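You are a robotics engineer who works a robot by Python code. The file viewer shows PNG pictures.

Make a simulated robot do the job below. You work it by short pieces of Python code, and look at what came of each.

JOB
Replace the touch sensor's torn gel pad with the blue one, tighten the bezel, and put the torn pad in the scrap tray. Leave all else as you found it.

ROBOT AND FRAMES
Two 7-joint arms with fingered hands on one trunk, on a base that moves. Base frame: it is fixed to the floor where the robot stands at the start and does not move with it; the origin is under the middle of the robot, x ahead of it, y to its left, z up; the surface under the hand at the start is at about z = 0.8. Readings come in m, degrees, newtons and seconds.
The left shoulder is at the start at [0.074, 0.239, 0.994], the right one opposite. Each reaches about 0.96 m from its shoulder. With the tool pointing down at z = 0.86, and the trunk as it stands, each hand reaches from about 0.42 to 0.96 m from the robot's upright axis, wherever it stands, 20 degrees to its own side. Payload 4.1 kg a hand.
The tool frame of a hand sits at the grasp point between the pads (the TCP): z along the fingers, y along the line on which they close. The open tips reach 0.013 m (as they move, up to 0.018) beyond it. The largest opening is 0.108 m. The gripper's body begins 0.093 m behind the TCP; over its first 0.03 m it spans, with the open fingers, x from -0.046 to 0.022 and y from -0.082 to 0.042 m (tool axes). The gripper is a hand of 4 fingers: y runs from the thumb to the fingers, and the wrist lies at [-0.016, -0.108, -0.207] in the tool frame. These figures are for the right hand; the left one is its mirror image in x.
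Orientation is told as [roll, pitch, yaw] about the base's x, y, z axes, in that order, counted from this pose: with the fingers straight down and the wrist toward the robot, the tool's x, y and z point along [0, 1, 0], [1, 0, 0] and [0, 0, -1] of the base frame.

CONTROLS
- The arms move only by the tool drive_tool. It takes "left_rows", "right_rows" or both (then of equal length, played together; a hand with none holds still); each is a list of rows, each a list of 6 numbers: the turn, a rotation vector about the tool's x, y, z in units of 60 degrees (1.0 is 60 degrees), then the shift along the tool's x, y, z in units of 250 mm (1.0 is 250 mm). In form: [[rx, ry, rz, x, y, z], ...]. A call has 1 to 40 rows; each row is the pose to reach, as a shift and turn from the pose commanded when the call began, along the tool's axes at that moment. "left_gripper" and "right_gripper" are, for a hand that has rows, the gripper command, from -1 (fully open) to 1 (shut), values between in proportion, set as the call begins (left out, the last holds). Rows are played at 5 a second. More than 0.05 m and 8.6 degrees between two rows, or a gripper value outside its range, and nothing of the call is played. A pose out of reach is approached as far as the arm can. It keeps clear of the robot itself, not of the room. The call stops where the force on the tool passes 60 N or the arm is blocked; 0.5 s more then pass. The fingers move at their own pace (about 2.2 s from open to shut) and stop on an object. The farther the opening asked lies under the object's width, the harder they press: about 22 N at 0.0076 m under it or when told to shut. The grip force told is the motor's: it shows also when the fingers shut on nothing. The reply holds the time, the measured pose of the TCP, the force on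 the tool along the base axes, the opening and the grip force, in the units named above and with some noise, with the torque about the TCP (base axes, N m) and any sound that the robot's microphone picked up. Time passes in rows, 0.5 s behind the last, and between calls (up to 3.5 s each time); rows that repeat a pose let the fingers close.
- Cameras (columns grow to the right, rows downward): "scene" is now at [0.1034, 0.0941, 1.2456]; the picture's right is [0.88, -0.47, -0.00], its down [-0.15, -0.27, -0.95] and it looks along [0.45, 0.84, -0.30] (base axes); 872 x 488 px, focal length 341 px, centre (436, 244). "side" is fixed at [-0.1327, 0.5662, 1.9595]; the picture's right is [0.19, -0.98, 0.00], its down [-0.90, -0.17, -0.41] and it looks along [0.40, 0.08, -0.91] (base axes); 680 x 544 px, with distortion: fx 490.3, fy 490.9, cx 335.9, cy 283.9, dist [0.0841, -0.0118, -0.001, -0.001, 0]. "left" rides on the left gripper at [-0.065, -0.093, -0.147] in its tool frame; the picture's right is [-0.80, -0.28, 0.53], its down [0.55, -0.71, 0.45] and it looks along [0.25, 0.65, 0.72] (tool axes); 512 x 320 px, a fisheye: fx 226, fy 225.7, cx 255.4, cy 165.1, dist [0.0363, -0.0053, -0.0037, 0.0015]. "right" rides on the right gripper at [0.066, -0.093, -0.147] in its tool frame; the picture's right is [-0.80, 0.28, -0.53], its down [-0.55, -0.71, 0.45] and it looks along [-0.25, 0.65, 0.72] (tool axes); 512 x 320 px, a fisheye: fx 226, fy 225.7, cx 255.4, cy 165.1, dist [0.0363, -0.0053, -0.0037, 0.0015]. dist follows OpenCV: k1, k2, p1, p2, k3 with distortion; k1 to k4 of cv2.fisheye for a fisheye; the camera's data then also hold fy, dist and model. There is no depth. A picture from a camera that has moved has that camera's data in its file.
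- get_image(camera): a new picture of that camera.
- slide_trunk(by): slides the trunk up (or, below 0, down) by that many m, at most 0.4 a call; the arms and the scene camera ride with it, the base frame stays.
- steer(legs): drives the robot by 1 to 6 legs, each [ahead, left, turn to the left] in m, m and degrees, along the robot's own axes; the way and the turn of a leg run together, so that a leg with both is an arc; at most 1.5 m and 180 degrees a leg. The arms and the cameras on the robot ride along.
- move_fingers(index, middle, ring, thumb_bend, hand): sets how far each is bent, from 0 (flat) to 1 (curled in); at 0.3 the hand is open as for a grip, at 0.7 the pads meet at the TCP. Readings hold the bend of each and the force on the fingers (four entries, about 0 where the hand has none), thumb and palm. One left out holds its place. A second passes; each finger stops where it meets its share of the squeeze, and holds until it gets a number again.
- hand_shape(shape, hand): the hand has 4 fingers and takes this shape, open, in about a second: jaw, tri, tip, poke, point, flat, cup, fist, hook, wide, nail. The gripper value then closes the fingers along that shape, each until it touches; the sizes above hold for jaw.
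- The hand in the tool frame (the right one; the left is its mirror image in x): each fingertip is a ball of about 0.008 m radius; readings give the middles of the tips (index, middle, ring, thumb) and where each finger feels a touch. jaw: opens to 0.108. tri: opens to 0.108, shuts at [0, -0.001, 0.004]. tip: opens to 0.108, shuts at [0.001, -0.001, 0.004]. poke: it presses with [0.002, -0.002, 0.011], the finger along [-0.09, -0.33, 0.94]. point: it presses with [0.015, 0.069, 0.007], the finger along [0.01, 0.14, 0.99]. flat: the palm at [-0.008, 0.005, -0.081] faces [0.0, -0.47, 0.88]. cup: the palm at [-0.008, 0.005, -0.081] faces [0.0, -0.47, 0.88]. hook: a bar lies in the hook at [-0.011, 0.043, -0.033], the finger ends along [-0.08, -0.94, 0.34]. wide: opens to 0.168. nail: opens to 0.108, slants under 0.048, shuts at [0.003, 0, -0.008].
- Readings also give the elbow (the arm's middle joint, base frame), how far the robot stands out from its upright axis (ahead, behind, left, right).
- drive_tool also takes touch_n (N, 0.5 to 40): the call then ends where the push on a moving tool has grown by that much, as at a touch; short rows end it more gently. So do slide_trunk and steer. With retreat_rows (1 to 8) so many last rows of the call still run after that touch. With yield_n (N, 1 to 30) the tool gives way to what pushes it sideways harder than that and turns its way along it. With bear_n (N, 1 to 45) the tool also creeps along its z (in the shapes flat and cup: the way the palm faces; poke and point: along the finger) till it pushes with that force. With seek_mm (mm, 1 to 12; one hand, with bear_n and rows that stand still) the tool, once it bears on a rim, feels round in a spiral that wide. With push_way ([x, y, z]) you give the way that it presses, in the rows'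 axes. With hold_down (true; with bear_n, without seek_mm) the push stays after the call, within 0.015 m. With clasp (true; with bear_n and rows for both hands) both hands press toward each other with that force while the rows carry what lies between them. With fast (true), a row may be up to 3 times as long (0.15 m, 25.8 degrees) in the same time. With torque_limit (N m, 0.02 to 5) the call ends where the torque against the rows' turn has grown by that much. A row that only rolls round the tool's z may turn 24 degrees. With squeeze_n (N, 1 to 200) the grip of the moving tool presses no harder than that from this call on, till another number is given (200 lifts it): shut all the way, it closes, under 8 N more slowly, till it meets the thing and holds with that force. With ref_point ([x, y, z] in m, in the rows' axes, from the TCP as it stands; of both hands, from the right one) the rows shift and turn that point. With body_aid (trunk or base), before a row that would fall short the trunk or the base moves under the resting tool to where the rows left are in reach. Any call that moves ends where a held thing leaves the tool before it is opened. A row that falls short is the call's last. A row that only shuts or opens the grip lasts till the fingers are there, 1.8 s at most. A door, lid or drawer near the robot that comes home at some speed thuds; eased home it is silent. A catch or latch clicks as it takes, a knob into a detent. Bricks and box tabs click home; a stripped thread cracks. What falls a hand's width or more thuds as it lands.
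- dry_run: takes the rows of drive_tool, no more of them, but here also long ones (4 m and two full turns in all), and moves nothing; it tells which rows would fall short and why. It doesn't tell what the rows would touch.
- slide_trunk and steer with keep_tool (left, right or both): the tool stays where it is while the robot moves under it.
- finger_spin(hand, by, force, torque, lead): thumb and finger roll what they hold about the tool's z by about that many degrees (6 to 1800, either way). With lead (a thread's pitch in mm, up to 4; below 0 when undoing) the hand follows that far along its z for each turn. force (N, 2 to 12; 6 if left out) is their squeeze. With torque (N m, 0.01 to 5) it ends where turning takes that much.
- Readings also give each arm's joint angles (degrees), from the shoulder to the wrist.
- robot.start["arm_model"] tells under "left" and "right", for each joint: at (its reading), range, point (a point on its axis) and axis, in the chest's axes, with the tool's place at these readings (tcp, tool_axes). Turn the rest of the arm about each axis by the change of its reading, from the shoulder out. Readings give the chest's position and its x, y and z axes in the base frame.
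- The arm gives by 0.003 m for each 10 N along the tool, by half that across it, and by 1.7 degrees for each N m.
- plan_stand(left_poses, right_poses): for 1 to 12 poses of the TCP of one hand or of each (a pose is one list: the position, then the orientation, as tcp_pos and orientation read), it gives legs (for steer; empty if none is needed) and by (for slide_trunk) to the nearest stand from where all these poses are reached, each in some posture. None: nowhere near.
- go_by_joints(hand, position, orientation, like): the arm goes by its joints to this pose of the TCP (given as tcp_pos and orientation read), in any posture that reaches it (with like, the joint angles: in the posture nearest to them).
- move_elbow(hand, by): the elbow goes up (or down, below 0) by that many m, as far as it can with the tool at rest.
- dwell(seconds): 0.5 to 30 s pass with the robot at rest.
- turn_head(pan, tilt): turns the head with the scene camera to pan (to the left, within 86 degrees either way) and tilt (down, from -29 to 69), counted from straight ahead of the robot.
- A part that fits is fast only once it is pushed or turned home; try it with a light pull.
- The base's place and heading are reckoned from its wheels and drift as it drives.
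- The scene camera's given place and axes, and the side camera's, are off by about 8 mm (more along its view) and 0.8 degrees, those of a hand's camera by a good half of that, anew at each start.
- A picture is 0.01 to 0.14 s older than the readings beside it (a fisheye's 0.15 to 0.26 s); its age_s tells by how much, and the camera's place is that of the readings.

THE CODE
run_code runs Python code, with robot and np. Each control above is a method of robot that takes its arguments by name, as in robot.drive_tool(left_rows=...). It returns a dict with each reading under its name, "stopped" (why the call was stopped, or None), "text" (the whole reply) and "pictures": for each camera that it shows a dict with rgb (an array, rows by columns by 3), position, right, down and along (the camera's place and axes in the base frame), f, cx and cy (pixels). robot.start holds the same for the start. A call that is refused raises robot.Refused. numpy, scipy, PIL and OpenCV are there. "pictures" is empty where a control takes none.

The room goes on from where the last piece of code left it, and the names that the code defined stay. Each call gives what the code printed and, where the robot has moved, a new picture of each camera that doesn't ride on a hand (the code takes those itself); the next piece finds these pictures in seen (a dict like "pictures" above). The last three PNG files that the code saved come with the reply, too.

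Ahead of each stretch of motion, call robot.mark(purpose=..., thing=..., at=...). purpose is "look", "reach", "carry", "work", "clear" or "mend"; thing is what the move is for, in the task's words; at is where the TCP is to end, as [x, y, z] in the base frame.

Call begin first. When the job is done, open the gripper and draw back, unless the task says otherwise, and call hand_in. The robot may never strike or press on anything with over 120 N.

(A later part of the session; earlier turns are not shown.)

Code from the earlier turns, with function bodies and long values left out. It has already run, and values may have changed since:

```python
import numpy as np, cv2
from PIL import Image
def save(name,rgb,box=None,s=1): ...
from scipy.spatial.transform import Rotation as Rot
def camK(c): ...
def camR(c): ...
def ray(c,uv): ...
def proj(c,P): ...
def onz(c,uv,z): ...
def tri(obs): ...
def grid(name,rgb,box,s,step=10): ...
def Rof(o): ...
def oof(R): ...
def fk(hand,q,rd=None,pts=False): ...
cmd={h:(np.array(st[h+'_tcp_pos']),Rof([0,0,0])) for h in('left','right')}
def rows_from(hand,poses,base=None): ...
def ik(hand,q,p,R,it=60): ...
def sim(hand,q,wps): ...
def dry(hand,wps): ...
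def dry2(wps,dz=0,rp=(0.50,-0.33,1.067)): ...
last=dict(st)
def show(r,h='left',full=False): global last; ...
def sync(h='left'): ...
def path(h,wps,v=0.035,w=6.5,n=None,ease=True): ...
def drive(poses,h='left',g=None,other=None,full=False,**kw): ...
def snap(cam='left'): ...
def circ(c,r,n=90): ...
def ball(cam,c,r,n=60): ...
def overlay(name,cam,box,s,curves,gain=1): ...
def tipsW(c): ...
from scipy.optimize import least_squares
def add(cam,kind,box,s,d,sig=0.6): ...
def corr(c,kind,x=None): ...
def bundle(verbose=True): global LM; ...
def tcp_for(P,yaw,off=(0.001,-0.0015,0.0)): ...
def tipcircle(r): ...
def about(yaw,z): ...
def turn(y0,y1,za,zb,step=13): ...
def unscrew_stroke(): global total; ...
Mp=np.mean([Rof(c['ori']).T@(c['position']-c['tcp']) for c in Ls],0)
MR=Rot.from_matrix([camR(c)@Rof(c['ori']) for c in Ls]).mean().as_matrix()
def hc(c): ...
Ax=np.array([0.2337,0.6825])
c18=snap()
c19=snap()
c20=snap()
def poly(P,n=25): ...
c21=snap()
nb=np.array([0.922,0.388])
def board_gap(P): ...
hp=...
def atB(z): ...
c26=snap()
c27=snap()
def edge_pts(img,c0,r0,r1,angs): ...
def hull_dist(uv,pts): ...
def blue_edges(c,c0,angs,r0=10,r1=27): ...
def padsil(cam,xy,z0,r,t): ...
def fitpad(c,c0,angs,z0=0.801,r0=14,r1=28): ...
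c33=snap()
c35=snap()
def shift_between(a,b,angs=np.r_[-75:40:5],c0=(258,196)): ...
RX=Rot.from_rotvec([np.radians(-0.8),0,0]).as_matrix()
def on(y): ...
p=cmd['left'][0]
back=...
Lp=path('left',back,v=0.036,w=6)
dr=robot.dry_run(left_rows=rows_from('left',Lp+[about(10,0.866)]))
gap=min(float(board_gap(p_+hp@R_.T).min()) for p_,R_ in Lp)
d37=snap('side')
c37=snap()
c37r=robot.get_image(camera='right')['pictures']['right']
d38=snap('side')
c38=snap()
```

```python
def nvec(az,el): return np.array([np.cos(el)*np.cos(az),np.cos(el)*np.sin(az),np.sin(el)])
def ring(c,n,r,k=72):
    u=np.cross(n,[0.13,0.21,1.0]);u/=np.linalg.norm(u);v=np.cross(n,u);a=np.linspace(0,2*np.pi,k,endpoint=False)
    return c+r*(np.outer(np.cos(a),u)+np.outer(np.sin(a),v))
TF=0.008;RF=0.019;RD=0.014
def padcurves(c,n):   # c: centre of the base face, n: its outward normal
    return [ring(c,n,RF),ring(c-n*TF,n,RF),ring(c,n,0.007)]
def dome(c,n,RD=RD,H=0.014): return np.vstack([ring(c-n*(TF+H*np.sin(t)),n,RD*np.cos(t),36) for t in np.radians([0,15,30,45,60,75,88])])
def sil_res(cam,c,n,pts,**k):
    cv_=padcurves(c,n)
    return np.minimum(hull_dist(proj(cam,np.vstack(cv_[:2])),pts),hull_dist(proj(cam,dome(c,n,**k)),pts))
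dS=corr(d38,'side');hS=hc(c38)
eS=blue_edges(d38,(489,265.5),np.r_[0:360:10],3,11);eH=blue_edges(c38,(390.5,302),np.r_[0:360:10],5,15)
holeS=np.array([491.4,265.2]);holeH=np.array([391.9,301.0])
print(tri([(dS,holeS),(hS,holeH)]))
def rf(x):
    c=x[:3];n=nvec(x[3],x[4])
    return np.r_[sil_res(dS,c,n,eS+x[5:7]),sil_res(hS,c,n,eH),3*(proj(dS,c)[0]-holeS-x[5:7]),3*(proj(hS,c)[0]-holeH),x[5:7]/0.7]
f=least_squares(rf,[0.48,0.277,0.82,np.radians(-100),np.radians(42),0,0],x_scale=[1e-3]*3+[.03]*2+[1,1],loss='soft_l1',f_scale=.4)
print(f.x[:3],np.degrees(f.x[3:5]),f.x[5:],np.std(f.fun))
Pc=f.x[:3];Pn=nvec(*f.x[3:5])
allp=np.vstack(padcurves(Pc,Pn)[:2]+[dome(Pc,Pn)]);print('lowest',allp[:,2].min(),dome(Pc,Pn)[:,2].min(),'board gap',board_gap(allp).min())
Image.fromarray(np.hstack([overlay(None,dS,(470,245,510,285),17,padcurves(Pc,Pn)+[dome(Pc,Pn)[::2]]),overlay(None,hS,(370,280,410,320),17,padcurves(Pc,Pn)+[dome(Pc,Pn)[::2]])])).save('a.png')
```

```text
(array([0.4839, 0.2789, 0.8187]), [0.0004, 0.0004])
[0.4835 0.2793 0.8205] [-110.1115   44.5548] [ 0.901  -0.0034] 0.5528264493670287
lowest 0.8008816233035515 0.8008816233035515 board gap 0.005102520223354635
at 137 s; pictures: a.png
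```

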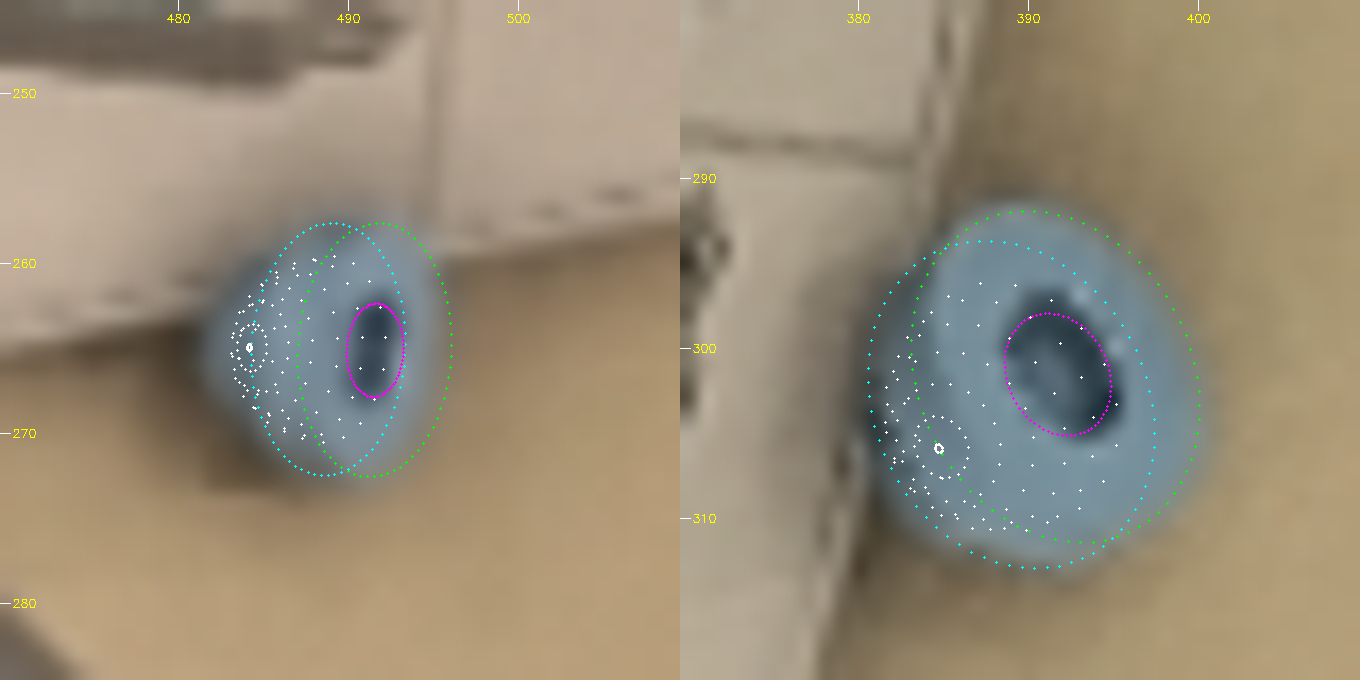

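```python
def subshift(a,b,box):
    x0,y0,x1,y1=box
    def prep(c):
        g=c['rgb'].astype(np.float32).mean(2);g=np.log(g+5);return cv2.resize(g-cv2.GaussianBlur(g,(0,0),2.0),None,fx=10,fy=10,interpolation=cv2.INTER_CUBIC)
    ga,gb=prep(a),prep(b);m=cv2.matchTemplate(gb[y0*10-40:y1*10+40,x0*10-40:x1*10+40],ga[y0*10:y1*10,x0*10:x1*10],cv2.TM_CCOEFF_NORMED)
    k=np.unravel_index(m.argmax(),m.shape);return (k[1]-40)/10,(k[0]-40)/10,round(float(m.max()),2)
for a,b in((c18,c19),(c19,c20),(c20,c21)): print('torn',subshift(a,b,(247,188,271,203)))
def intool(c):
    o=dict(c);o['position']=Mp.copy();o['right'],o['down'],o['along']=MR;return corr(o,'left')
CT=intool(c35)
for nm,c,c0,angs in(('c26',c26,(266,200),np.r_[-85:40:5]),('c33',c33,(258,196),np.r_[-80:45:5]),('c35',c35,(258,196),np.r_[-80:45:5])):
    e=blue_edges(c,c0,angs,14,28)
    for zb in ((0.0115,) if nm=='c26' else (-0.0005,0.0005)):
        f=least_squares(lambda x:hull_dist(proj(CT,np.vstack([circ([*x,zb],.0192),circ([*x,zb-.0085],.0192)])),e),[0,0],x_scale=1e-3,loss='soft_l1',f_scale=.3);print(nm,zb,f.x,np.std(f.fun))
Image.fromarray(np.hstack([grid(None,np.clip(c['rgb']*1.5,0,255).astype(np.uint8),(235,165,300,235),7) for c in (c19,c20,c27)])).save('a.png')
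grid('b.png',np.clip(seen['scene']['rgb']*1.4,0,255).astype(np.uint8),(670,240,800,370),8)
```

```text
torn (np.float64(0.3), np.float64(-0.3), 0.91)
torn (np.float64(-0.1), np.float64(0.0), 0.98)
torn (np.float64(0.0), np.float64(0.1), 0.97)
c26 0.0115 [-0.0019 -0.0002] 0.5056494341424528
c33 -0.0005 [ 0.0004 -0.0016] 0.4970499271300593
c33 0.0005 [ 0.0007 -0.0009] 0.5108591216199552
c35 -0.0005 [ 0.0002 -0.0022] 0.34704001525855427
c35 0.0005 [ 0.0004 -0.0016] 0.36168218526296586
at 137 s; pictures: a.png, b.png
```

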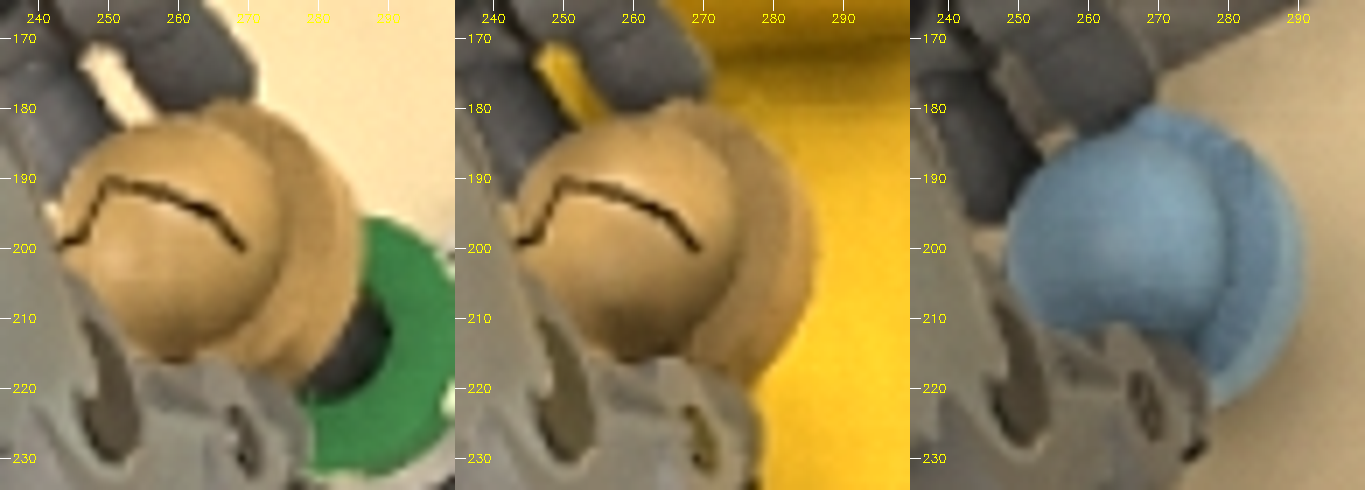

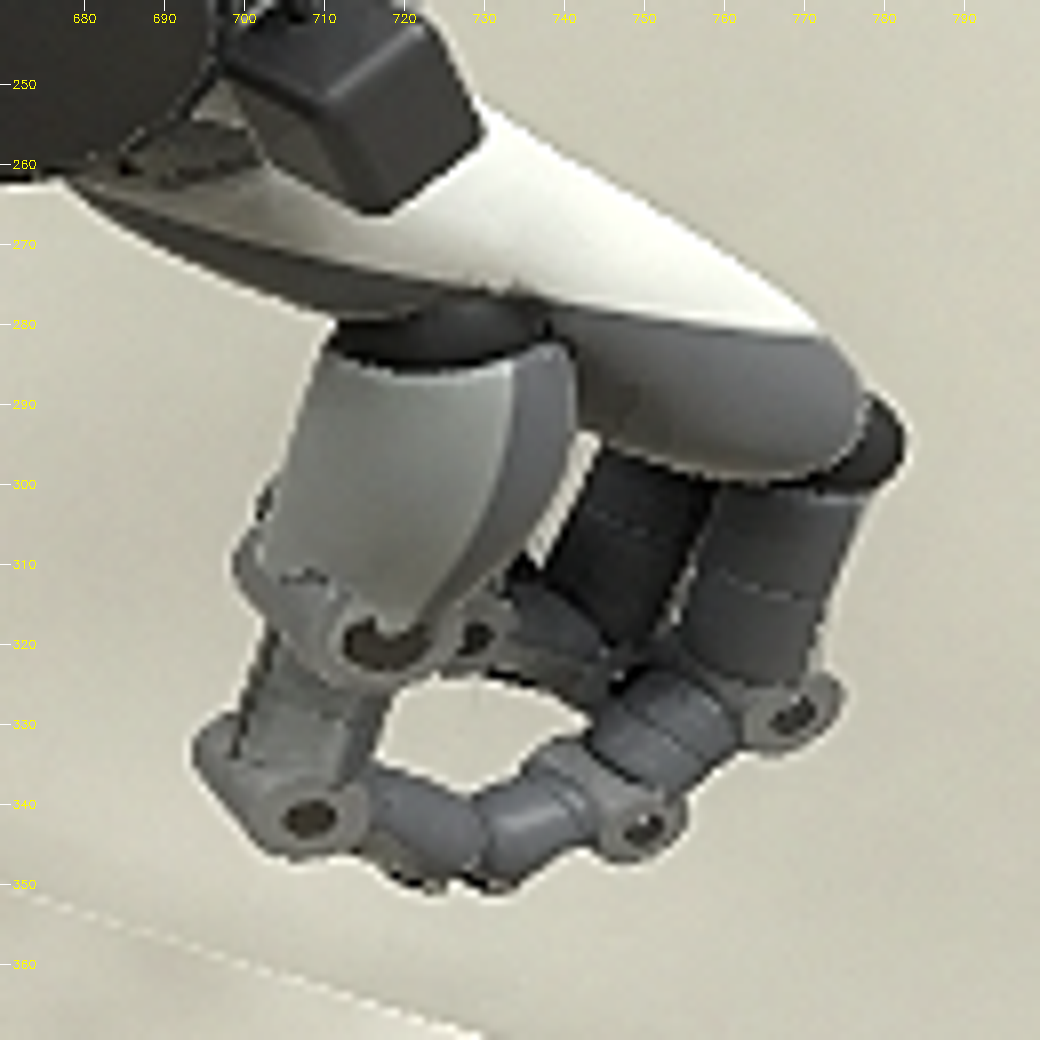

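```python
cmd['left']=(np.array(last['left_tcp_pos']),Rof(last['left_orientation']))
nh=np.array([Pn[0],Pn[1],0]);nh/=np.linalg.norm(nh)
IDX=np.array([0.0001,0.060,0.0036])
def Rtilt(yaw,tilt): return Rot.from_rotvec(np.radians(tilt)*np.array([0.388,-0.922,0])).as_matrix()@Rof([0,0,yaw])
def fpose(s,h,R): return (np.array([Pc[0],Pc[1],0.801+h])+nh*s-R@IDX,R)
hand_pts=np.array([[0.051,0.044,-0.07],[0.036,0.044,-0.04],[0.051,-0.02,-0.07],[0.051,-0.06,-0.14],[0.051,0.0,-0.14],[0.008,0.06,0.004],[0,0.069,0.004],[0.008,0.069,-0.04],[0.016,-0.06,0.003],[0.02,-0.07,-0.04],[-.065,-.093,-.147],[0.076,-0.108,-0.18]])
def signed_gap(P):
    a=np.array([0.387,0.5572,0.803]);n=np.cross(np.array([0.551,0.1681,0.803])-a,np.array([0.524,0.6149,1.0637])-a);n/=np.linalg.norm(n)
    return (np.atleast_2d(P)-a)@n
stroke=[(-0.030,0.026),(-0.022,0.028),(-0.0125,0.034),(0,0.037),(0.018,0.039),(0.03,0.038)]
for dz in (0,0.12):
  for yaw,tilt in((-35,0),(-50,0),(-50,6),(-60,8),(-70,10)):
    R=Rtilt(yaw,tilt);p0,_=fpose(-0.030,0.026,R)
    wp=[([0.52,0.30,1.10],-38),(p0+[-0.02,-0.005,0.14],oof(R)),(p0+[0,0,0.05],oof(R))]
    Lp=path('left',wp,v=0.035)+[fpose(s,h,R) for s,h in stroke]
    dr=robot.dry_run(left_rows=rows_from('left',[(p_-[0,0,dz],R_) for p_,R_ in Lp]))
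    print(dz,yaw,tilt,R[:,2],dr['text'].split('\n')[0][:110],np.round(signed_gap(p0+hand_pts@R.T),3))
```

```text
0 -35 0 [ 0.  0. -1.] left hand would fall short: row 17, 18, 19 (row 17: joint 2, 5 at its end (1 is at the shoulder); short by 0.0 [0.017 0.013 0.047 0.1   0.072 0.005 0.006 0.022 0.055 0.078 0.204 0.123]
0 -50 0 [ 0.  0. -1.] every row is in reach [0.009 0.007 0.025 0.07  0.055 0.004 0.008 0.023 0.028 0.049 0.178 0.082]
0 -50 6 [ 0.0964  0.0406 -0.9945] every row is in reach [0.018 0.012 0.033 0.084 0.069 0.004 0.008 0.028 0.027 0.052 0.186 0.099]
0 -60 8 [ 0.1283  0.054  -0.9903] every row is in reach [0.017 0.011 0.024 0.07  0.064 0.004 0.01  0.03  0.01  0.034 0.169 0.08 ]
0 -70 10 [ 0.1601  0.0674 -0.9848] every row is in reach [ 0.018  0.01   0.015  0.059  0.061  0.004  0.011  0.033 -0.006  0.018
  0.151  0.063]
0.12 -35 0 [ 0.  0. -1.] left hand would fall short: row 7, 8, 9 (row 7: joint 4 at its end (1 is at the shoulder); short by 0.006 m an [0.017 0.013 0.047 0.1   0.072 0.005 0.006 0.022 0.055 0.078 0.204 0.123]
0.12 -50 0 [ 0.  0. -1.] every row is in reach [0.009 0.007 0.025 0.07  0.055 0.004 0.008 0.023 0.028 0.049 0.178 0.082]
0.12 -50 6 [ 0.0964  0.0406 -0.9945] every row is in reach [0.018 0.012 0.033 0.084 0.069 0.004 0.008 0.028 0.027 0.052 0.186 0.099]
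0.12 -60 8 [ 0.1283  0.054  -0.9903] every row is in reach [0.017 0.011 0.024 0.07  0.064 0.004 0.01  0.03  0.01  0.034 0.169 0.08 ]
0.12 -70 10 [ 0.1601  0.0674 -0.9848] every row is in reach [ 0.018  0.01   0.015  0.059  0.061  0.004  0.011  0.033 -0.006  0.018
  0.151  0.063]
at 137 s; pictures: scene, side
```

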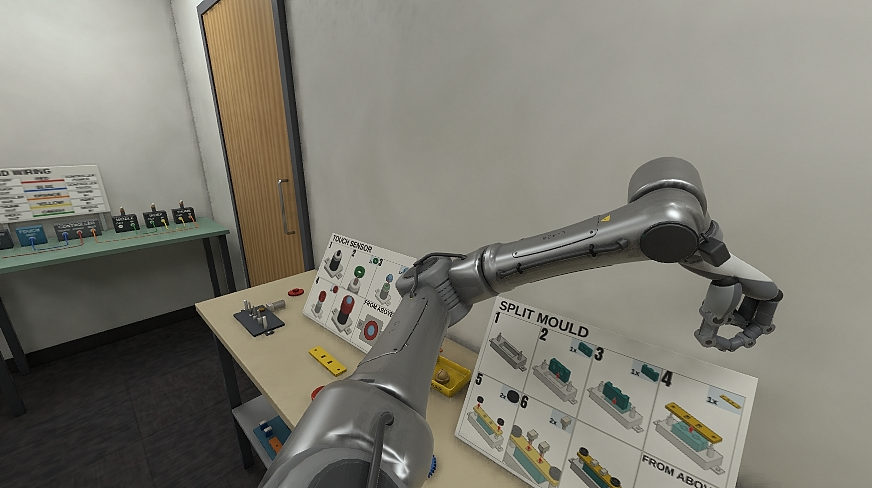

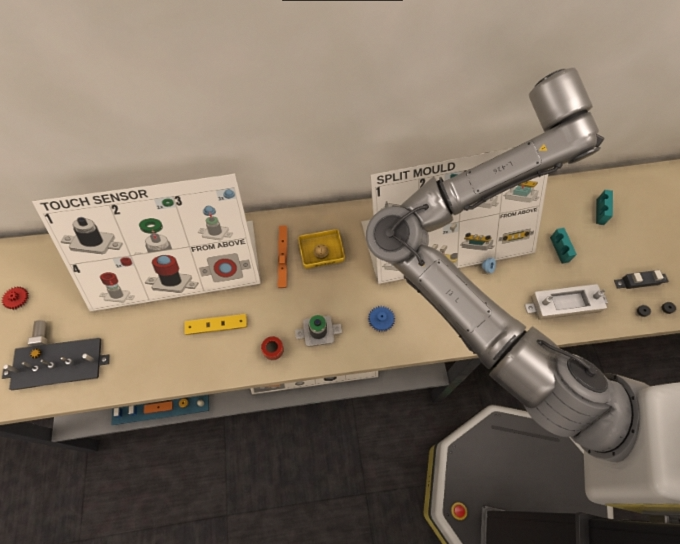

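```python
Rf=Rtilt(-52,5);p0,_=fpose(-0.030,0.026,Rf)
wp=[([0.53,0.305,1.095],-42),(p0+[0.005,0.005,0.15],oof(Rf)),(p0+[0,0,0.045],oof(Rf))]
Lp=path('left',wp,v=0.03)
dr=robot.dry_run(left_rows=rows_from('left',Lp+[fpose(s,h,Rf) for s,h in stroke]))
gaps=[round(float(board_gap(p_+hand_pts@R_.T).min()),3) for p_,R_ in Lp];print(dr['text'].split('\n')[0],gaps)
if 'every row' in dr['text'] and min(gaps)>0.02:
    robot.mark(purpose='mend',thing='blue gel pad',at=list(p0))
    r=drive(Lp,g=-1)
    c39=snap();d39=snap('side')
    h=hc(c39)
    overlay('a.png',h,(215,110,335,230),9,padcurves(Pc,Pn)+[dome(Pc,Pn)[::2],ball(h,tipsW(c39)[0],.007)],1.3)
    save('b.png',c39['rgb'],None,2.5)
    print(cmd['left'][0],oof(cmd['left'][1]))
```

```text
every row is in reach [0.054, 0.057, 0.064, 0.075, 0.085, 0.09, 0.091, 0.089, 0.084, 0.076, 0.064, 0.052, 0.039, 0.03, 0.026]
t 141.3 stopped: None
   tcp_pos [0.4568, 0.3545, 0.8732]
   orientation [5.0, -1.2, -52.0]
   wrist_force [0.1, -0.3, -0.6]
   wrist_torque [0.01, 0.03, -0.04]
   gripper_width 0.1043
   gripper_force 0.1
   finger forces [0.0, 0.0, 0.0, 0.0, 0.1, 0.1]
   fingertips [[0.0, 0.061, 0.0025], [0.0092, -0.0042, -0.0502], [0.0267, -0.0077, -0.0597], [0.0067, -0.0612, 0.0019]]
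   elbow [0.0878, 0.6159, 1.0657]
   joint angles [-3.9, 79.5, -2.9, 138.3, 77.1, -54.8, -6.6]
  * left joints allow a turn about the tool's z of [200.0, -20.0]
[0.4565 0.3546 0.8742] [  4.828   -1.3079 -52.0551]
at 141 s; pictures: scene, side, a.png, b.png
```

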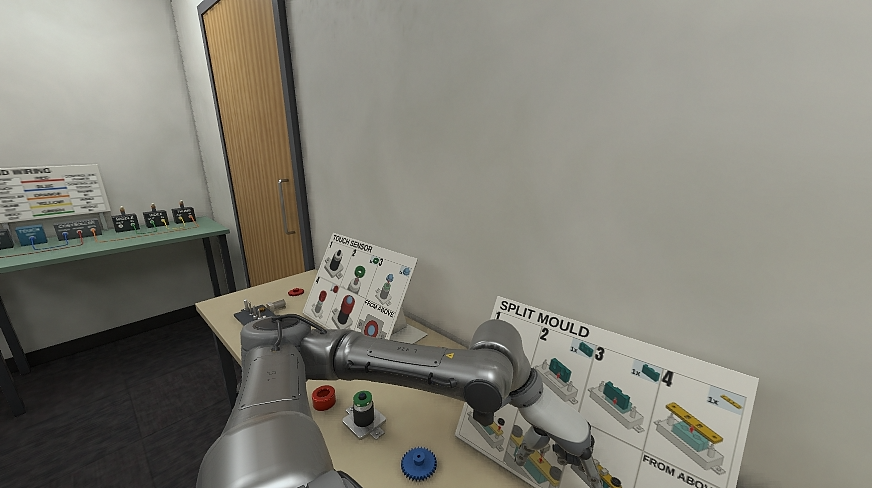

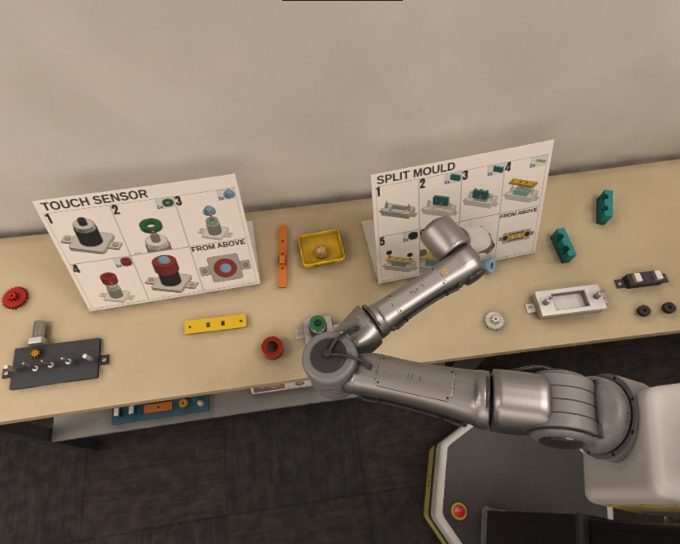

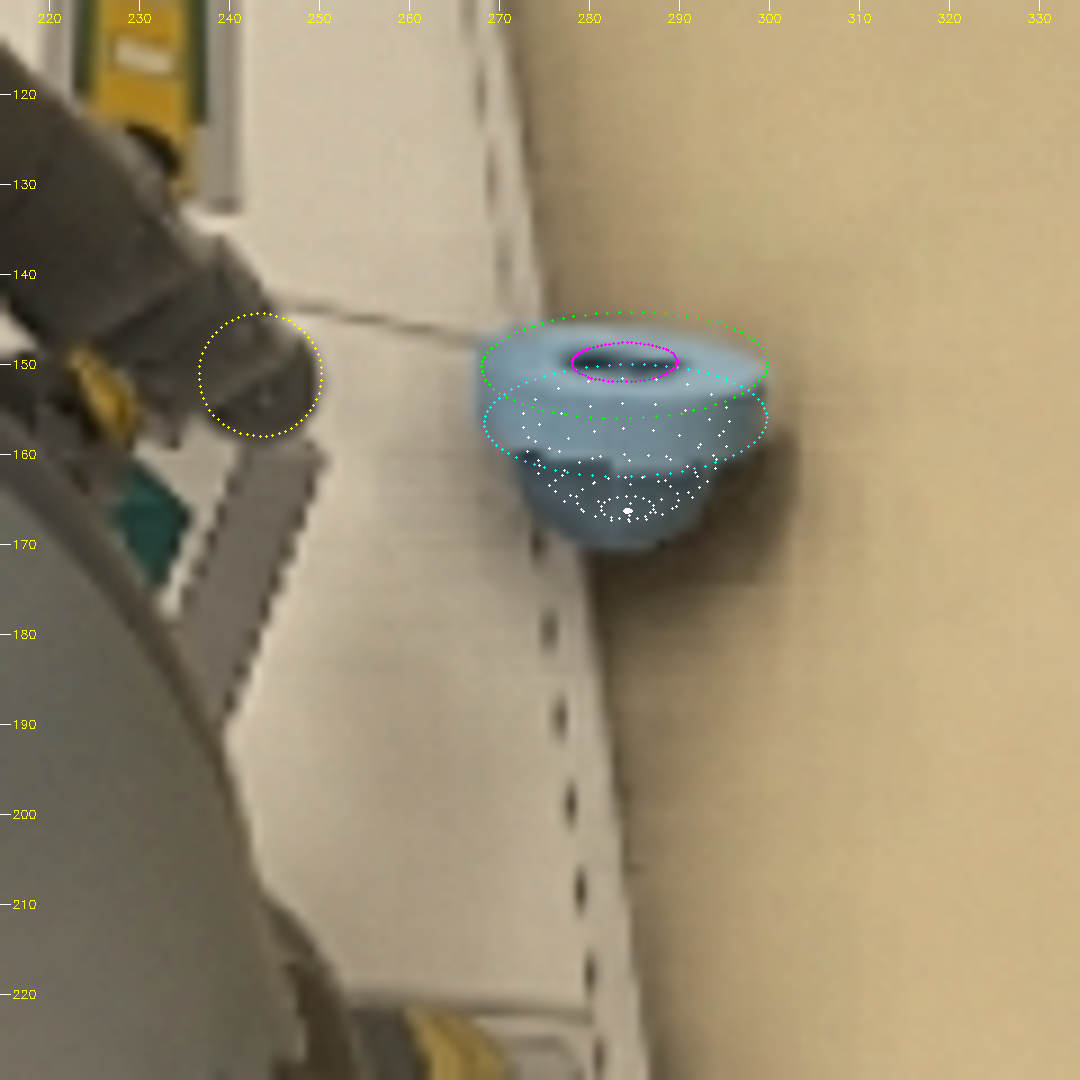

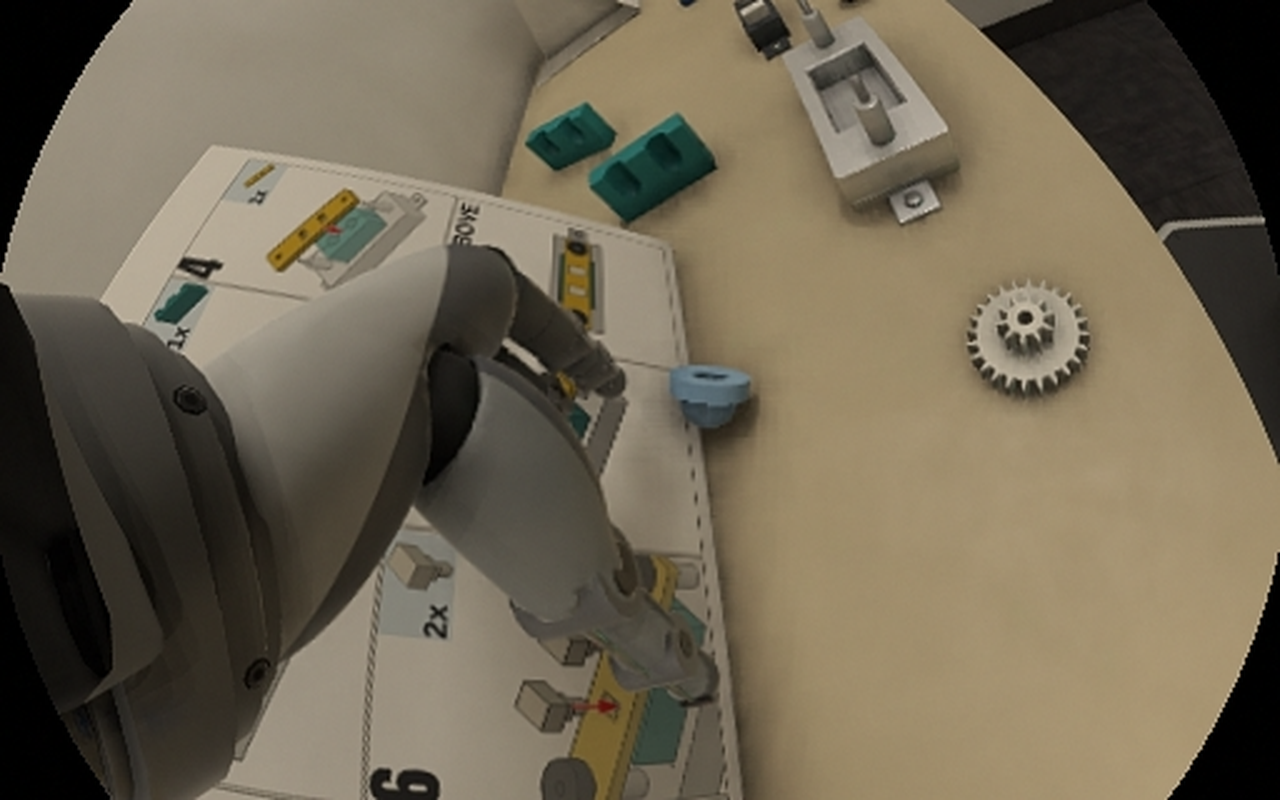

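```python
h39=hc(c39)
e39=blue_edges(c39,(283.5,156),np.r_[0:360:6],5,22)
def dome2(c,n,tf,rd,hc_): return np.vstack([ring(c-n*tf,n,rd,36)]+[ring(c-n*(hc_+rd*np.sin(t)),n,rd*np.cos(t),36) for t in np.radians([0,15,30,45,60,75,88])])
def sil2(cam,c,n,pts,rf_,tf,rd,hc_):
    return np.minimum(hull_dist(proj(cam,np.vstack([ring(c,n,rf_),ring(c-n*tf,n,rf_)])),pts),hull_dist(proj(cam,dome2(c,n,tf,rd,hc_)),pts))
hole39=np.array([283.8,149.8])
inner=np.array([[283,154.2],[290,154.3],[275,153.3]]);inner2=np.array([[286,162.3],[290,162.0],[279,161.3]])
def rf(x):
    c=x[:3];n=nvec(x[3],x[4]);sh=x[9:13]
    return np.r_[0.5*(sil2(dS,c,n,eS+x[5:7],*sh)-x[13]),0.7*(sil2(hS,c,n,eH+x[7:9],*sh)-x[13]),sil2(h39,c,n,e39,*sh)-x[13],
      2*(proj(dS,c)[0]-holeS-x[5:7]),2*(proj(hS,c)[0]-holeH-x[7:9]),3*(proj(h39,c)[0]-hole39),x[5:9]/0.7,x[13]/0.2,
      hull_dist(proj(h39,ring(c,n,sh[0])),inner),hull_dist(proj(h39,ring(c-n*sh[1],n,sh[0])),inner2),
      (ring(c-n*sh[1],n,sh[0])[:,2].min()-0.801)/0.0005,(dome2(c,n,*sh[1:])[:,2].min()-0.801)/0.0005]
f=least_squares(rf,[*Pc,np.radians(-108),np.radians(38),0,0,0,0,.019,.009,.0135,.012,0.1],x_scale=[1e-3]*3+[.03]*2+[1]*4+[1e-3]*4+[1],loss='soft_l1',f_scale=.4)
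print(f.x[:3],np.degrees(f.x[3:5]),f.x[5:9],'shape',f.x[9:],np.std(f.fun))
Pc=f.x[:3];Pn=nvec(*f.x[3:5]);SH=f.x[9:13]
def pcv(c,n,sh=None):
    sh=SH if sh is None else sh
    return [ring(c,n,sh[0]),ring(c-n*sh[1],n,sh[0]),ring(c,n,.0075),dome2(c,n,*sh[1:])[::2]]
im=overlay(None,h39,(258,135,310,180),22,pcv(Pc,Pn),1.5)
for u in e39: cv2.circle(im,tuple(((u-[258,135]+.5)*22).astype(int)),2,(255,0,0),-1)
Image.fromarray(im).save('a.png')
grid('b.png',np.clip(c39['rgb']*1.6,0,255).astype(np.uint8),(258,135,310,180),22)
print('gap',signed_gap(np.vstack(pcv(Pc,Pn))).min())
```

```text
[0.4828 0.28   0.8217] [-109.1337   36.7598] [ 0.0337 -0.1211 -0.4088  0.983 ] shape [0.019  0.0091 0.0137 0.0122 0.0625] 0.2320418415858206
gap 0.0031688301111671676
at 141 s; pictures: a.png, b.png
```

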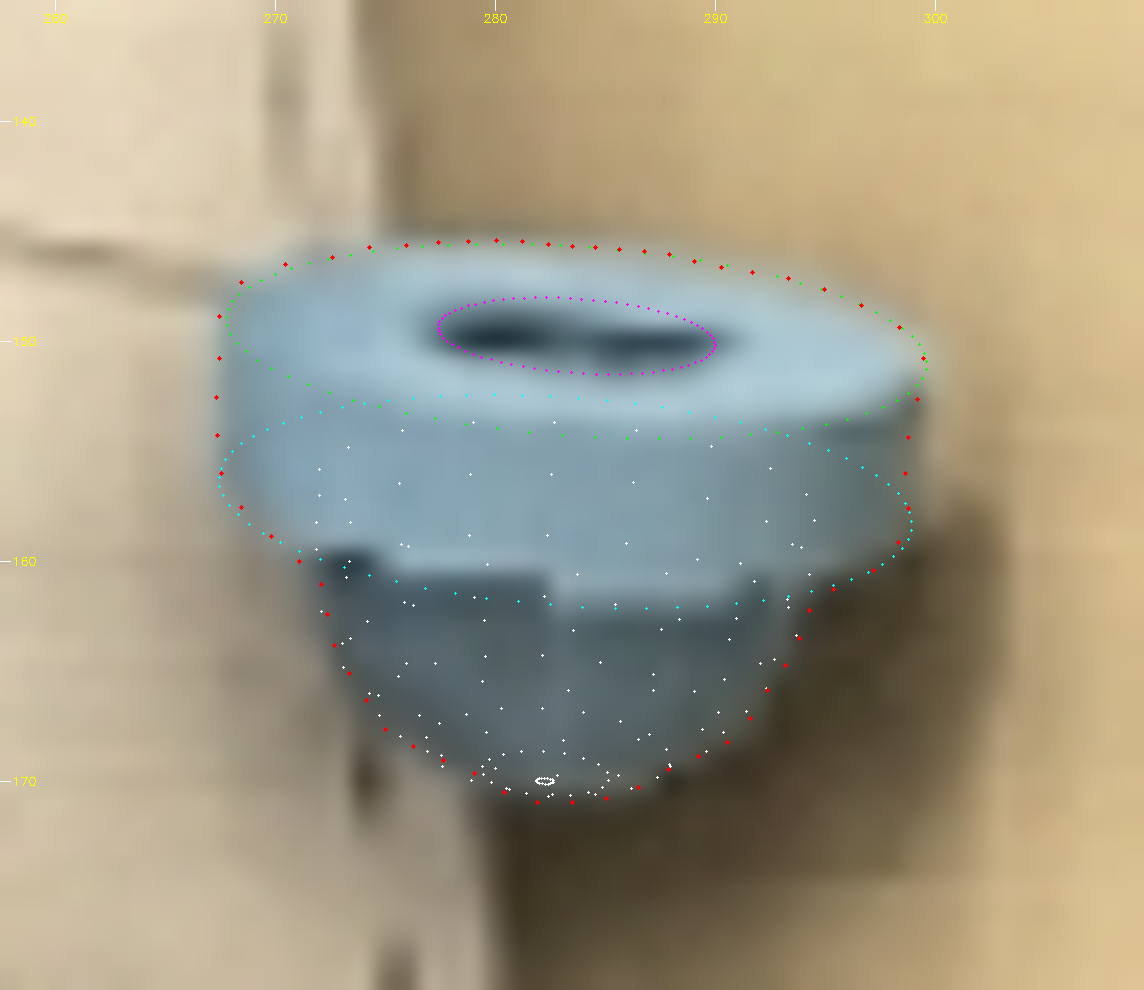

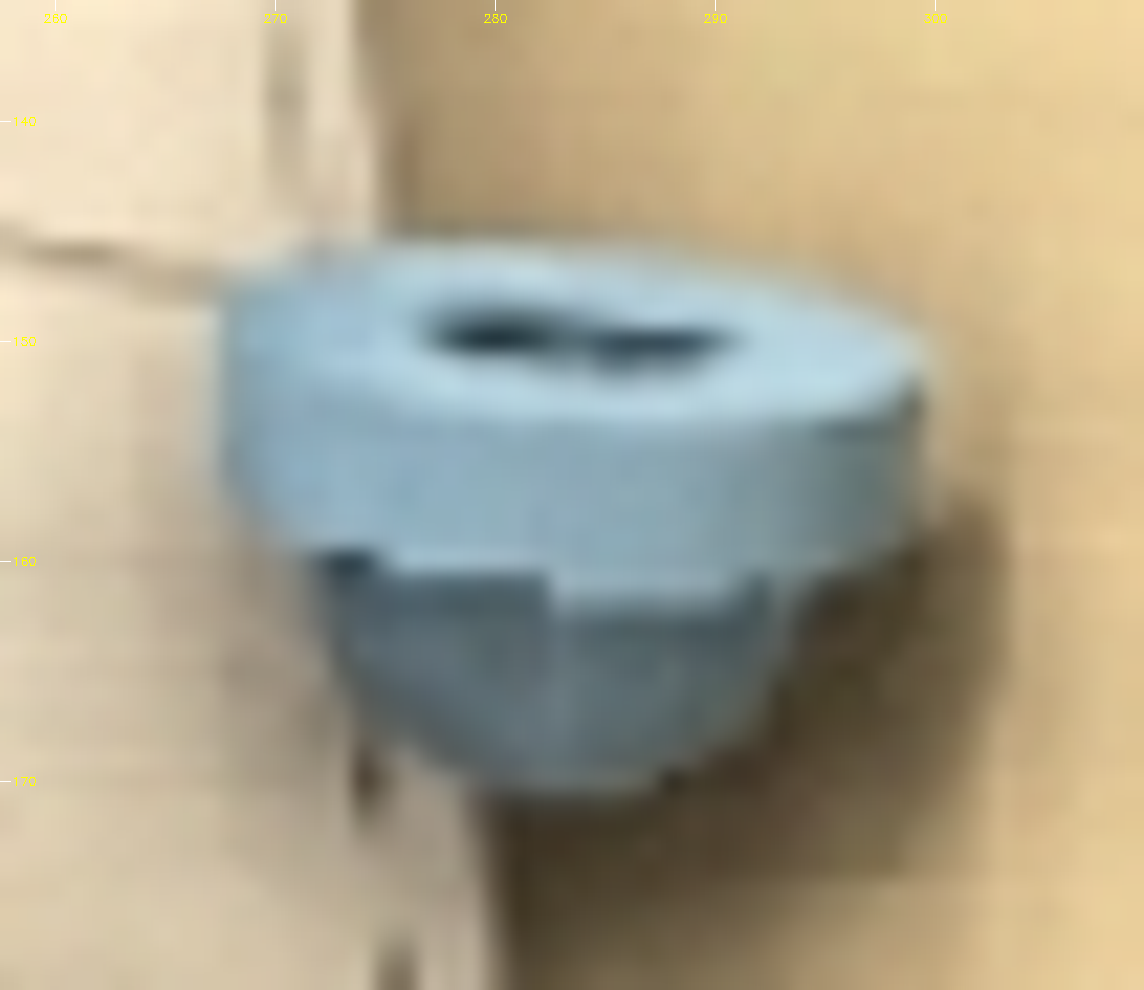

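```python
nh=np.array([Pn[0],Pn[1],0]);nh/=np.linalg.norm(nh)
IDX=np.array([0.0,0.0605,0.004])
cmd['left']=(np.array(last['left_tcp_pos']),cmd['left'][1])
r=drive([fpose(s,h_,Rf) for s,h_ in((-0.030,0.067),(-0.031,0.058),(-0.031,0.049),(-0.031,0.041),(-0.031,0.034),(-0.031,0.030),(-0.031,0.029))],touch_n=1.5)
c40=snap();h=hc(c40)
tip=c40['tcp']+Rof(c40['ori'])@IDX;print('tip s,h,lat',(tip-Pc)@nh,tip[2]-0.801,(tip-Pc)@np.cross([0,0,1],nh))
overlay('a.png',h,(220,110,310,190),12,pcv(Pc,Pn)+[ball(h,tip,.007)],1.5)
```

```text
t 143.6 stopped: None
   tcp_pos [0.4539, 0.358, 0.8342]
   orientation [5.0, -1.2, -52.0]
   wrist_force [0.3, 0.3, 0.2]
   wrist_torque [0.01, 0.01, 0.0]
   gripper_width 0.1043
   gripper_force 0.0
   finger forces [0.0, 0.1, 0.0, 0.1, 0.0, 0.0]
   fingertips [[0.0, 0.061, 0.0025], [0.0092, -0.0042, -0.0502], [0.0267, -0.0077, -0.0597], [0.0067, -0.0612, 0.0019]]
   elbow [0.0787, 0.614, 1.0407]
   joint angles [-5.5, 76.2, -7.0, 136.5, 72.1, -53.0, -8.9]
  * left joints allow a turn about the tool's z of [210.0, -40.0]
tip s,h,lat -0.03161229670674181 0.03048311153841432 -0.001817548004214815
at 144 s; pictures: scene, side, a.png
```

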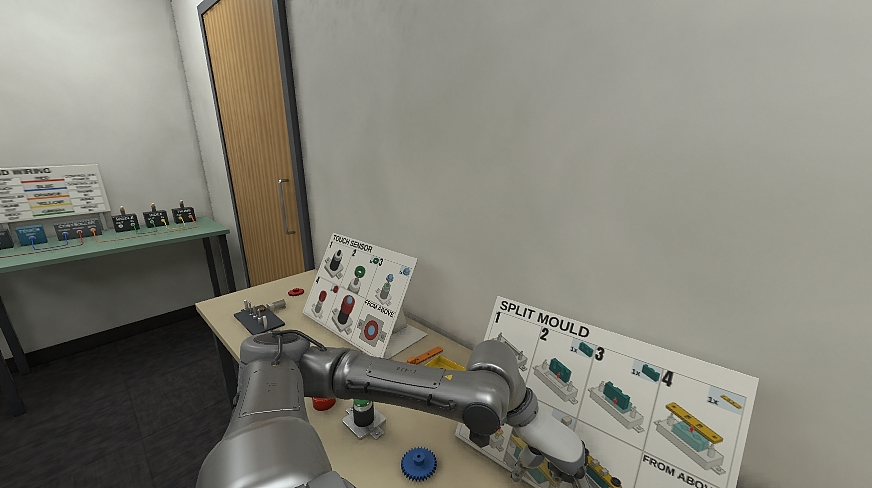

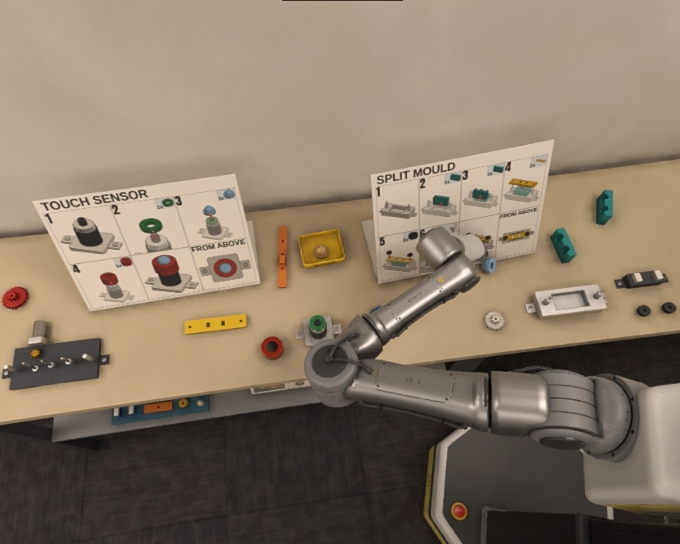

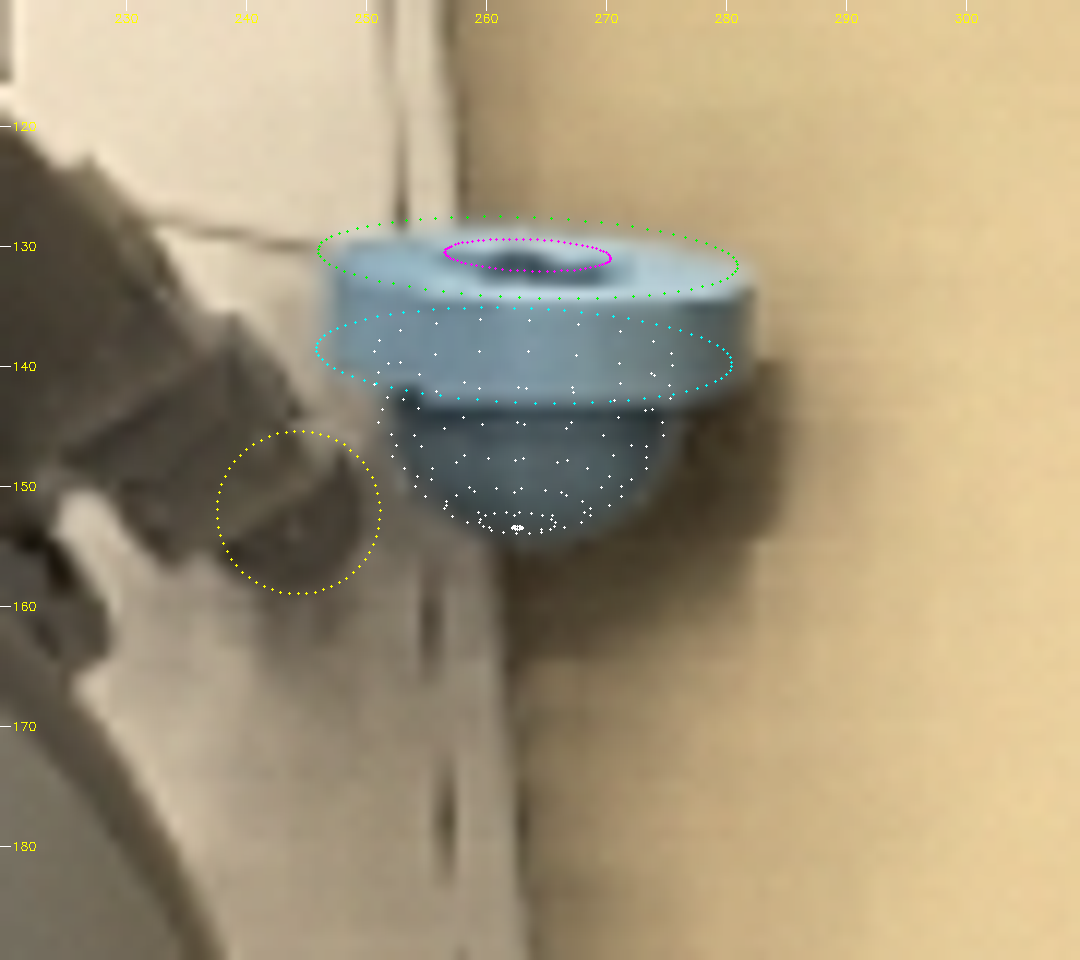

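```python
stroke=[(-0.027,0.0275),(-0.022,0.0305),(-0.015,0.0345),(-0.006,0.038),(0.004,0.040),(0.015,0.0405),(0.026,0.039),(0.034,0.038),(0.037,0.040)]
r=drive([fpose(s,h_,Rf) for s,h_ in stroke])
c41=snap();save('a.png',c41['rgb'],(180,70,380,250),5)
```

```text
t 147.2 stopped: None
   tcp_pos [0.4333, 0.2935, 0.8452]
   orientation [5.1, -1.1, -51.9]
   wrist_force [0.9, -0.2, 0.4]
   wrist_torque [0.0, 0.0, -0.02]
   gripper_width 0.1043
   gripper_force 0.1
   finger forces [0.0, 0.1, 0.0, 0.0, 0.1, 0.1]
   fingertips [[-0.0003, 0.0628, 0.0025], [0.0092, -0.0042, -0.0502], [0.0267, -0.0077, -0.0597], [0.0067, -0.0612, 0.0019]]
   elbow [0.1626, 0.6084, 1.2121]
   joint angles [60.3, 98.8, -98.0, 144.4, 31.1, -23.4, 37.5]
  * left joints allow a turn about the tool's z of [0.0, 0.0]
at 147 s; pictures: scene, side, a.png
```

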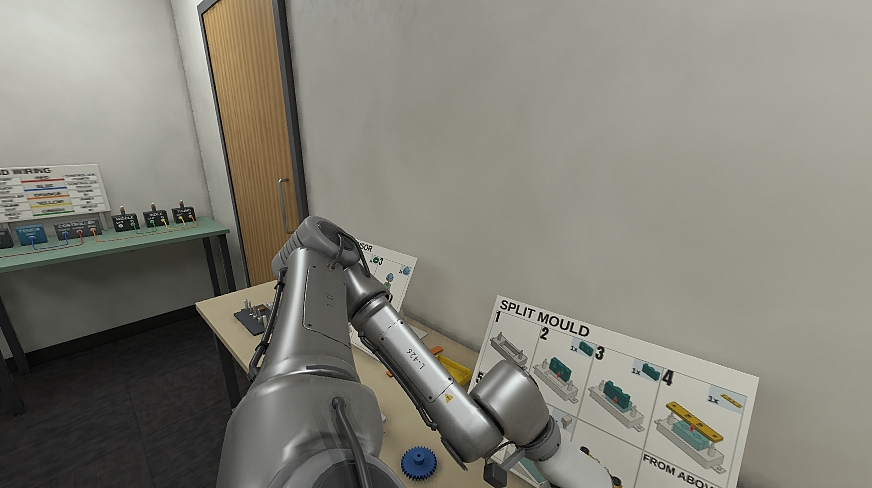

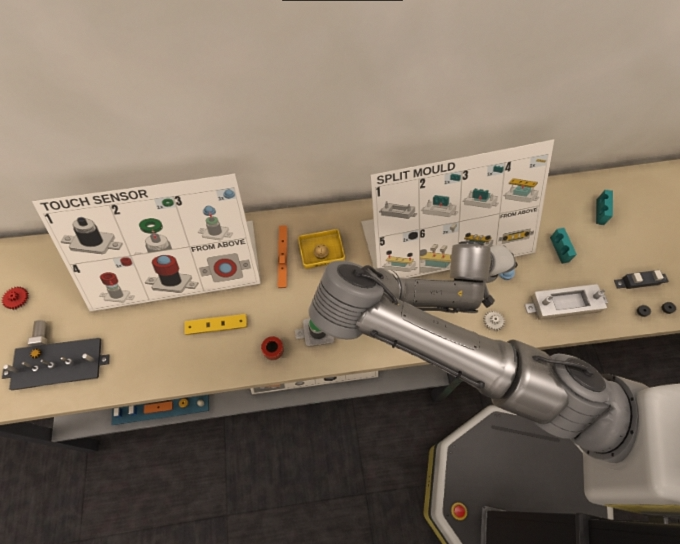

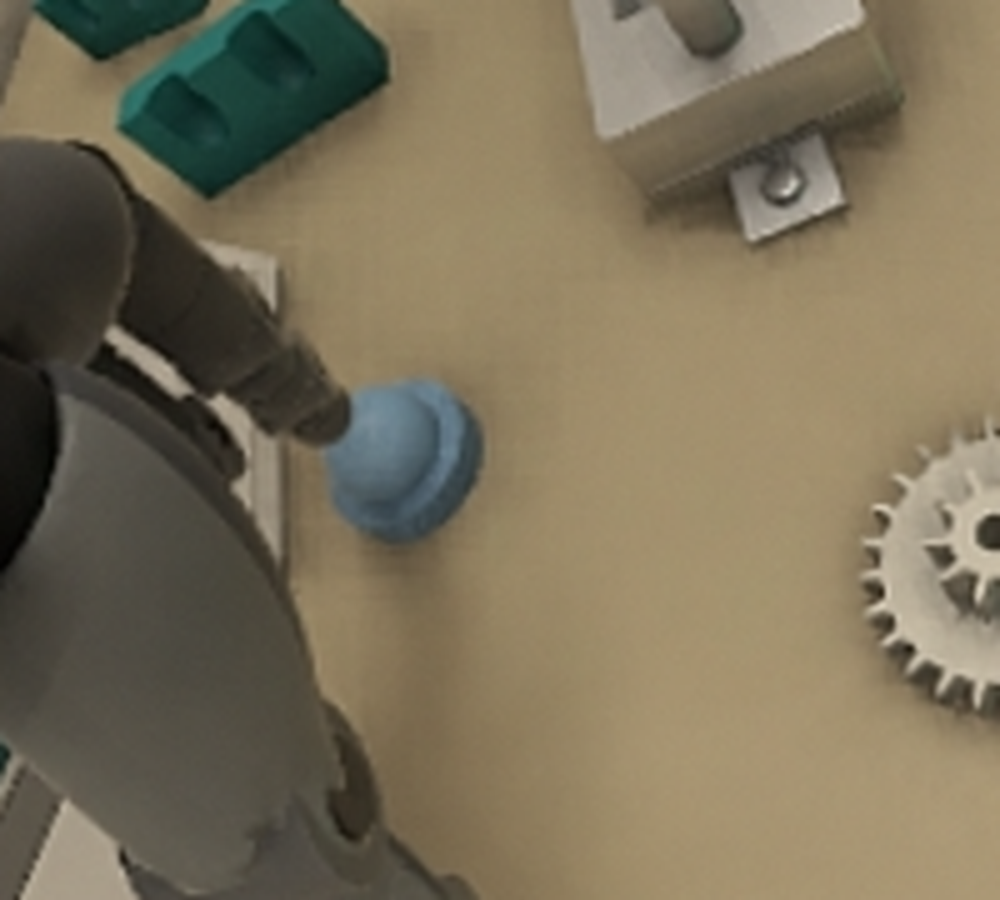

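```python
DN=np.array([0,0,-1.])
def fitflat(c,c0,angs,r0=10,r1=28,z0=0.8008):
    e=blue_edges(c,c0,angs,r0,r1);h=hc(c);x0=onz(h,c0,z0+.008)[:2]
    f=least_squares(lambda x:sil2(h,np.r_[x,z0],DN,e,*SH)-0.06,x0,x_scale=1e-3,loss='soft_l1',f_scale=.3)
    return f.x,Rof(c['ori']).T@(np.r_[f.x,z0]-c['tcp']),np.std(f.fun)
B,t_,s_=fitflat(c41,(260.5,162),np.r_[-125:170:6],8,24);print(B,s_,'to board foot',0.573-B@nb)
overlay('a.png',hc(c41),(235,135,290,190),16,pcv(np.r_[B,.8008],DN),1.5)
cmd['left']=(np.array(last['left_tcp_pos']),cmd['left'][1])
gear=LM['gear'][:2];gapmid=gear+nb*(0.036+ (0.573-gear@nb-0.036)/2);print('gear to foot',0.573-gear@nb,gapmid)
for yw in (-60,-67,-75):
    app=path('left',[([B[0]-0.018,B[1]+0.02,0.853],-56),([*B,0.84],yw),([*B,0.801],yw)],v=0.02)
    sv=cmd['left'];cmd['left']=app[-1]
    car=path('left',[([0.435,0.335,0.805],-65),([0.385,0.455,0.805],-65),([*gapmid,0.805],-62),([0.325,0.62,0.805],-50),([0.315,0.68,0.805],-30),([0.30,0.685,0.89],-10),([0.235,0.683,0.89],10)],v=0.035)
    cmd['left']=sv
    dr=robot.dry_run(left_rows=rows_from('left',app+car));print(yw,len(app),len(car),dr['text'].split('\n')[0][:200])
    print([round(float(board_gap(p_+hand_pts@R_.T).min()),3) for p_,R_ in app+car])
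```

```text
[0.4807 0.2392] 0.2060846228538382 to board foot 0.03701400494640961
gear to foot 0.09354400280352587 [0.3549 0.5594]
-60 8 24 every row is in reach
[0.051, 0.05, 0.047, 0.043, 0.035, 0.025, 0.018, 0.015, 0.017, 0.019, 0.023, 0.025, 0.025, 0.026, 0.026, 0.024, 0.02, 0.016, 0.012, 0.012, 0.017, 0.034, 0.061, 0.082, 0.093, 0.099, 0.107, 0.117, 0.131, 0.149, 0.164, 0.171]
-67 9 24 every row is in reach
[0.051, 0.05, 0.048, 0.045, 0.043, 0.033, 0.025, 0.021, 0.02, 0.02, 0.022, 0.024, 0.025, 0.025, 0.026, 0.026, 0.024, 0.02, 0.016, 0.012, 0.012, 0.017, 0.034, 0.061, 0.082, 0.093, 0.099, 0.107, 0.117, 0.131, 0.149, 0.164, 0.171]
-75 10 24 every row is in reach
[0.051, 0.049, 0.047, 0.046, 0.046, 0.037, 0.027, 0.018, 0.013, 0.014, 0.016, 0.02, 0.024, 0.025, 0.025, 0.026, 0.026, 0.024, 0.02, 0.016, 0.012, 0.012, 0.017, 0.034, 0.061, 0.082, 0.093, 0.099, 0.107, 0.117, 0.131, 0.149, 0.164, 0.171]
at 147 s; pictures: scene, side, a.png
```

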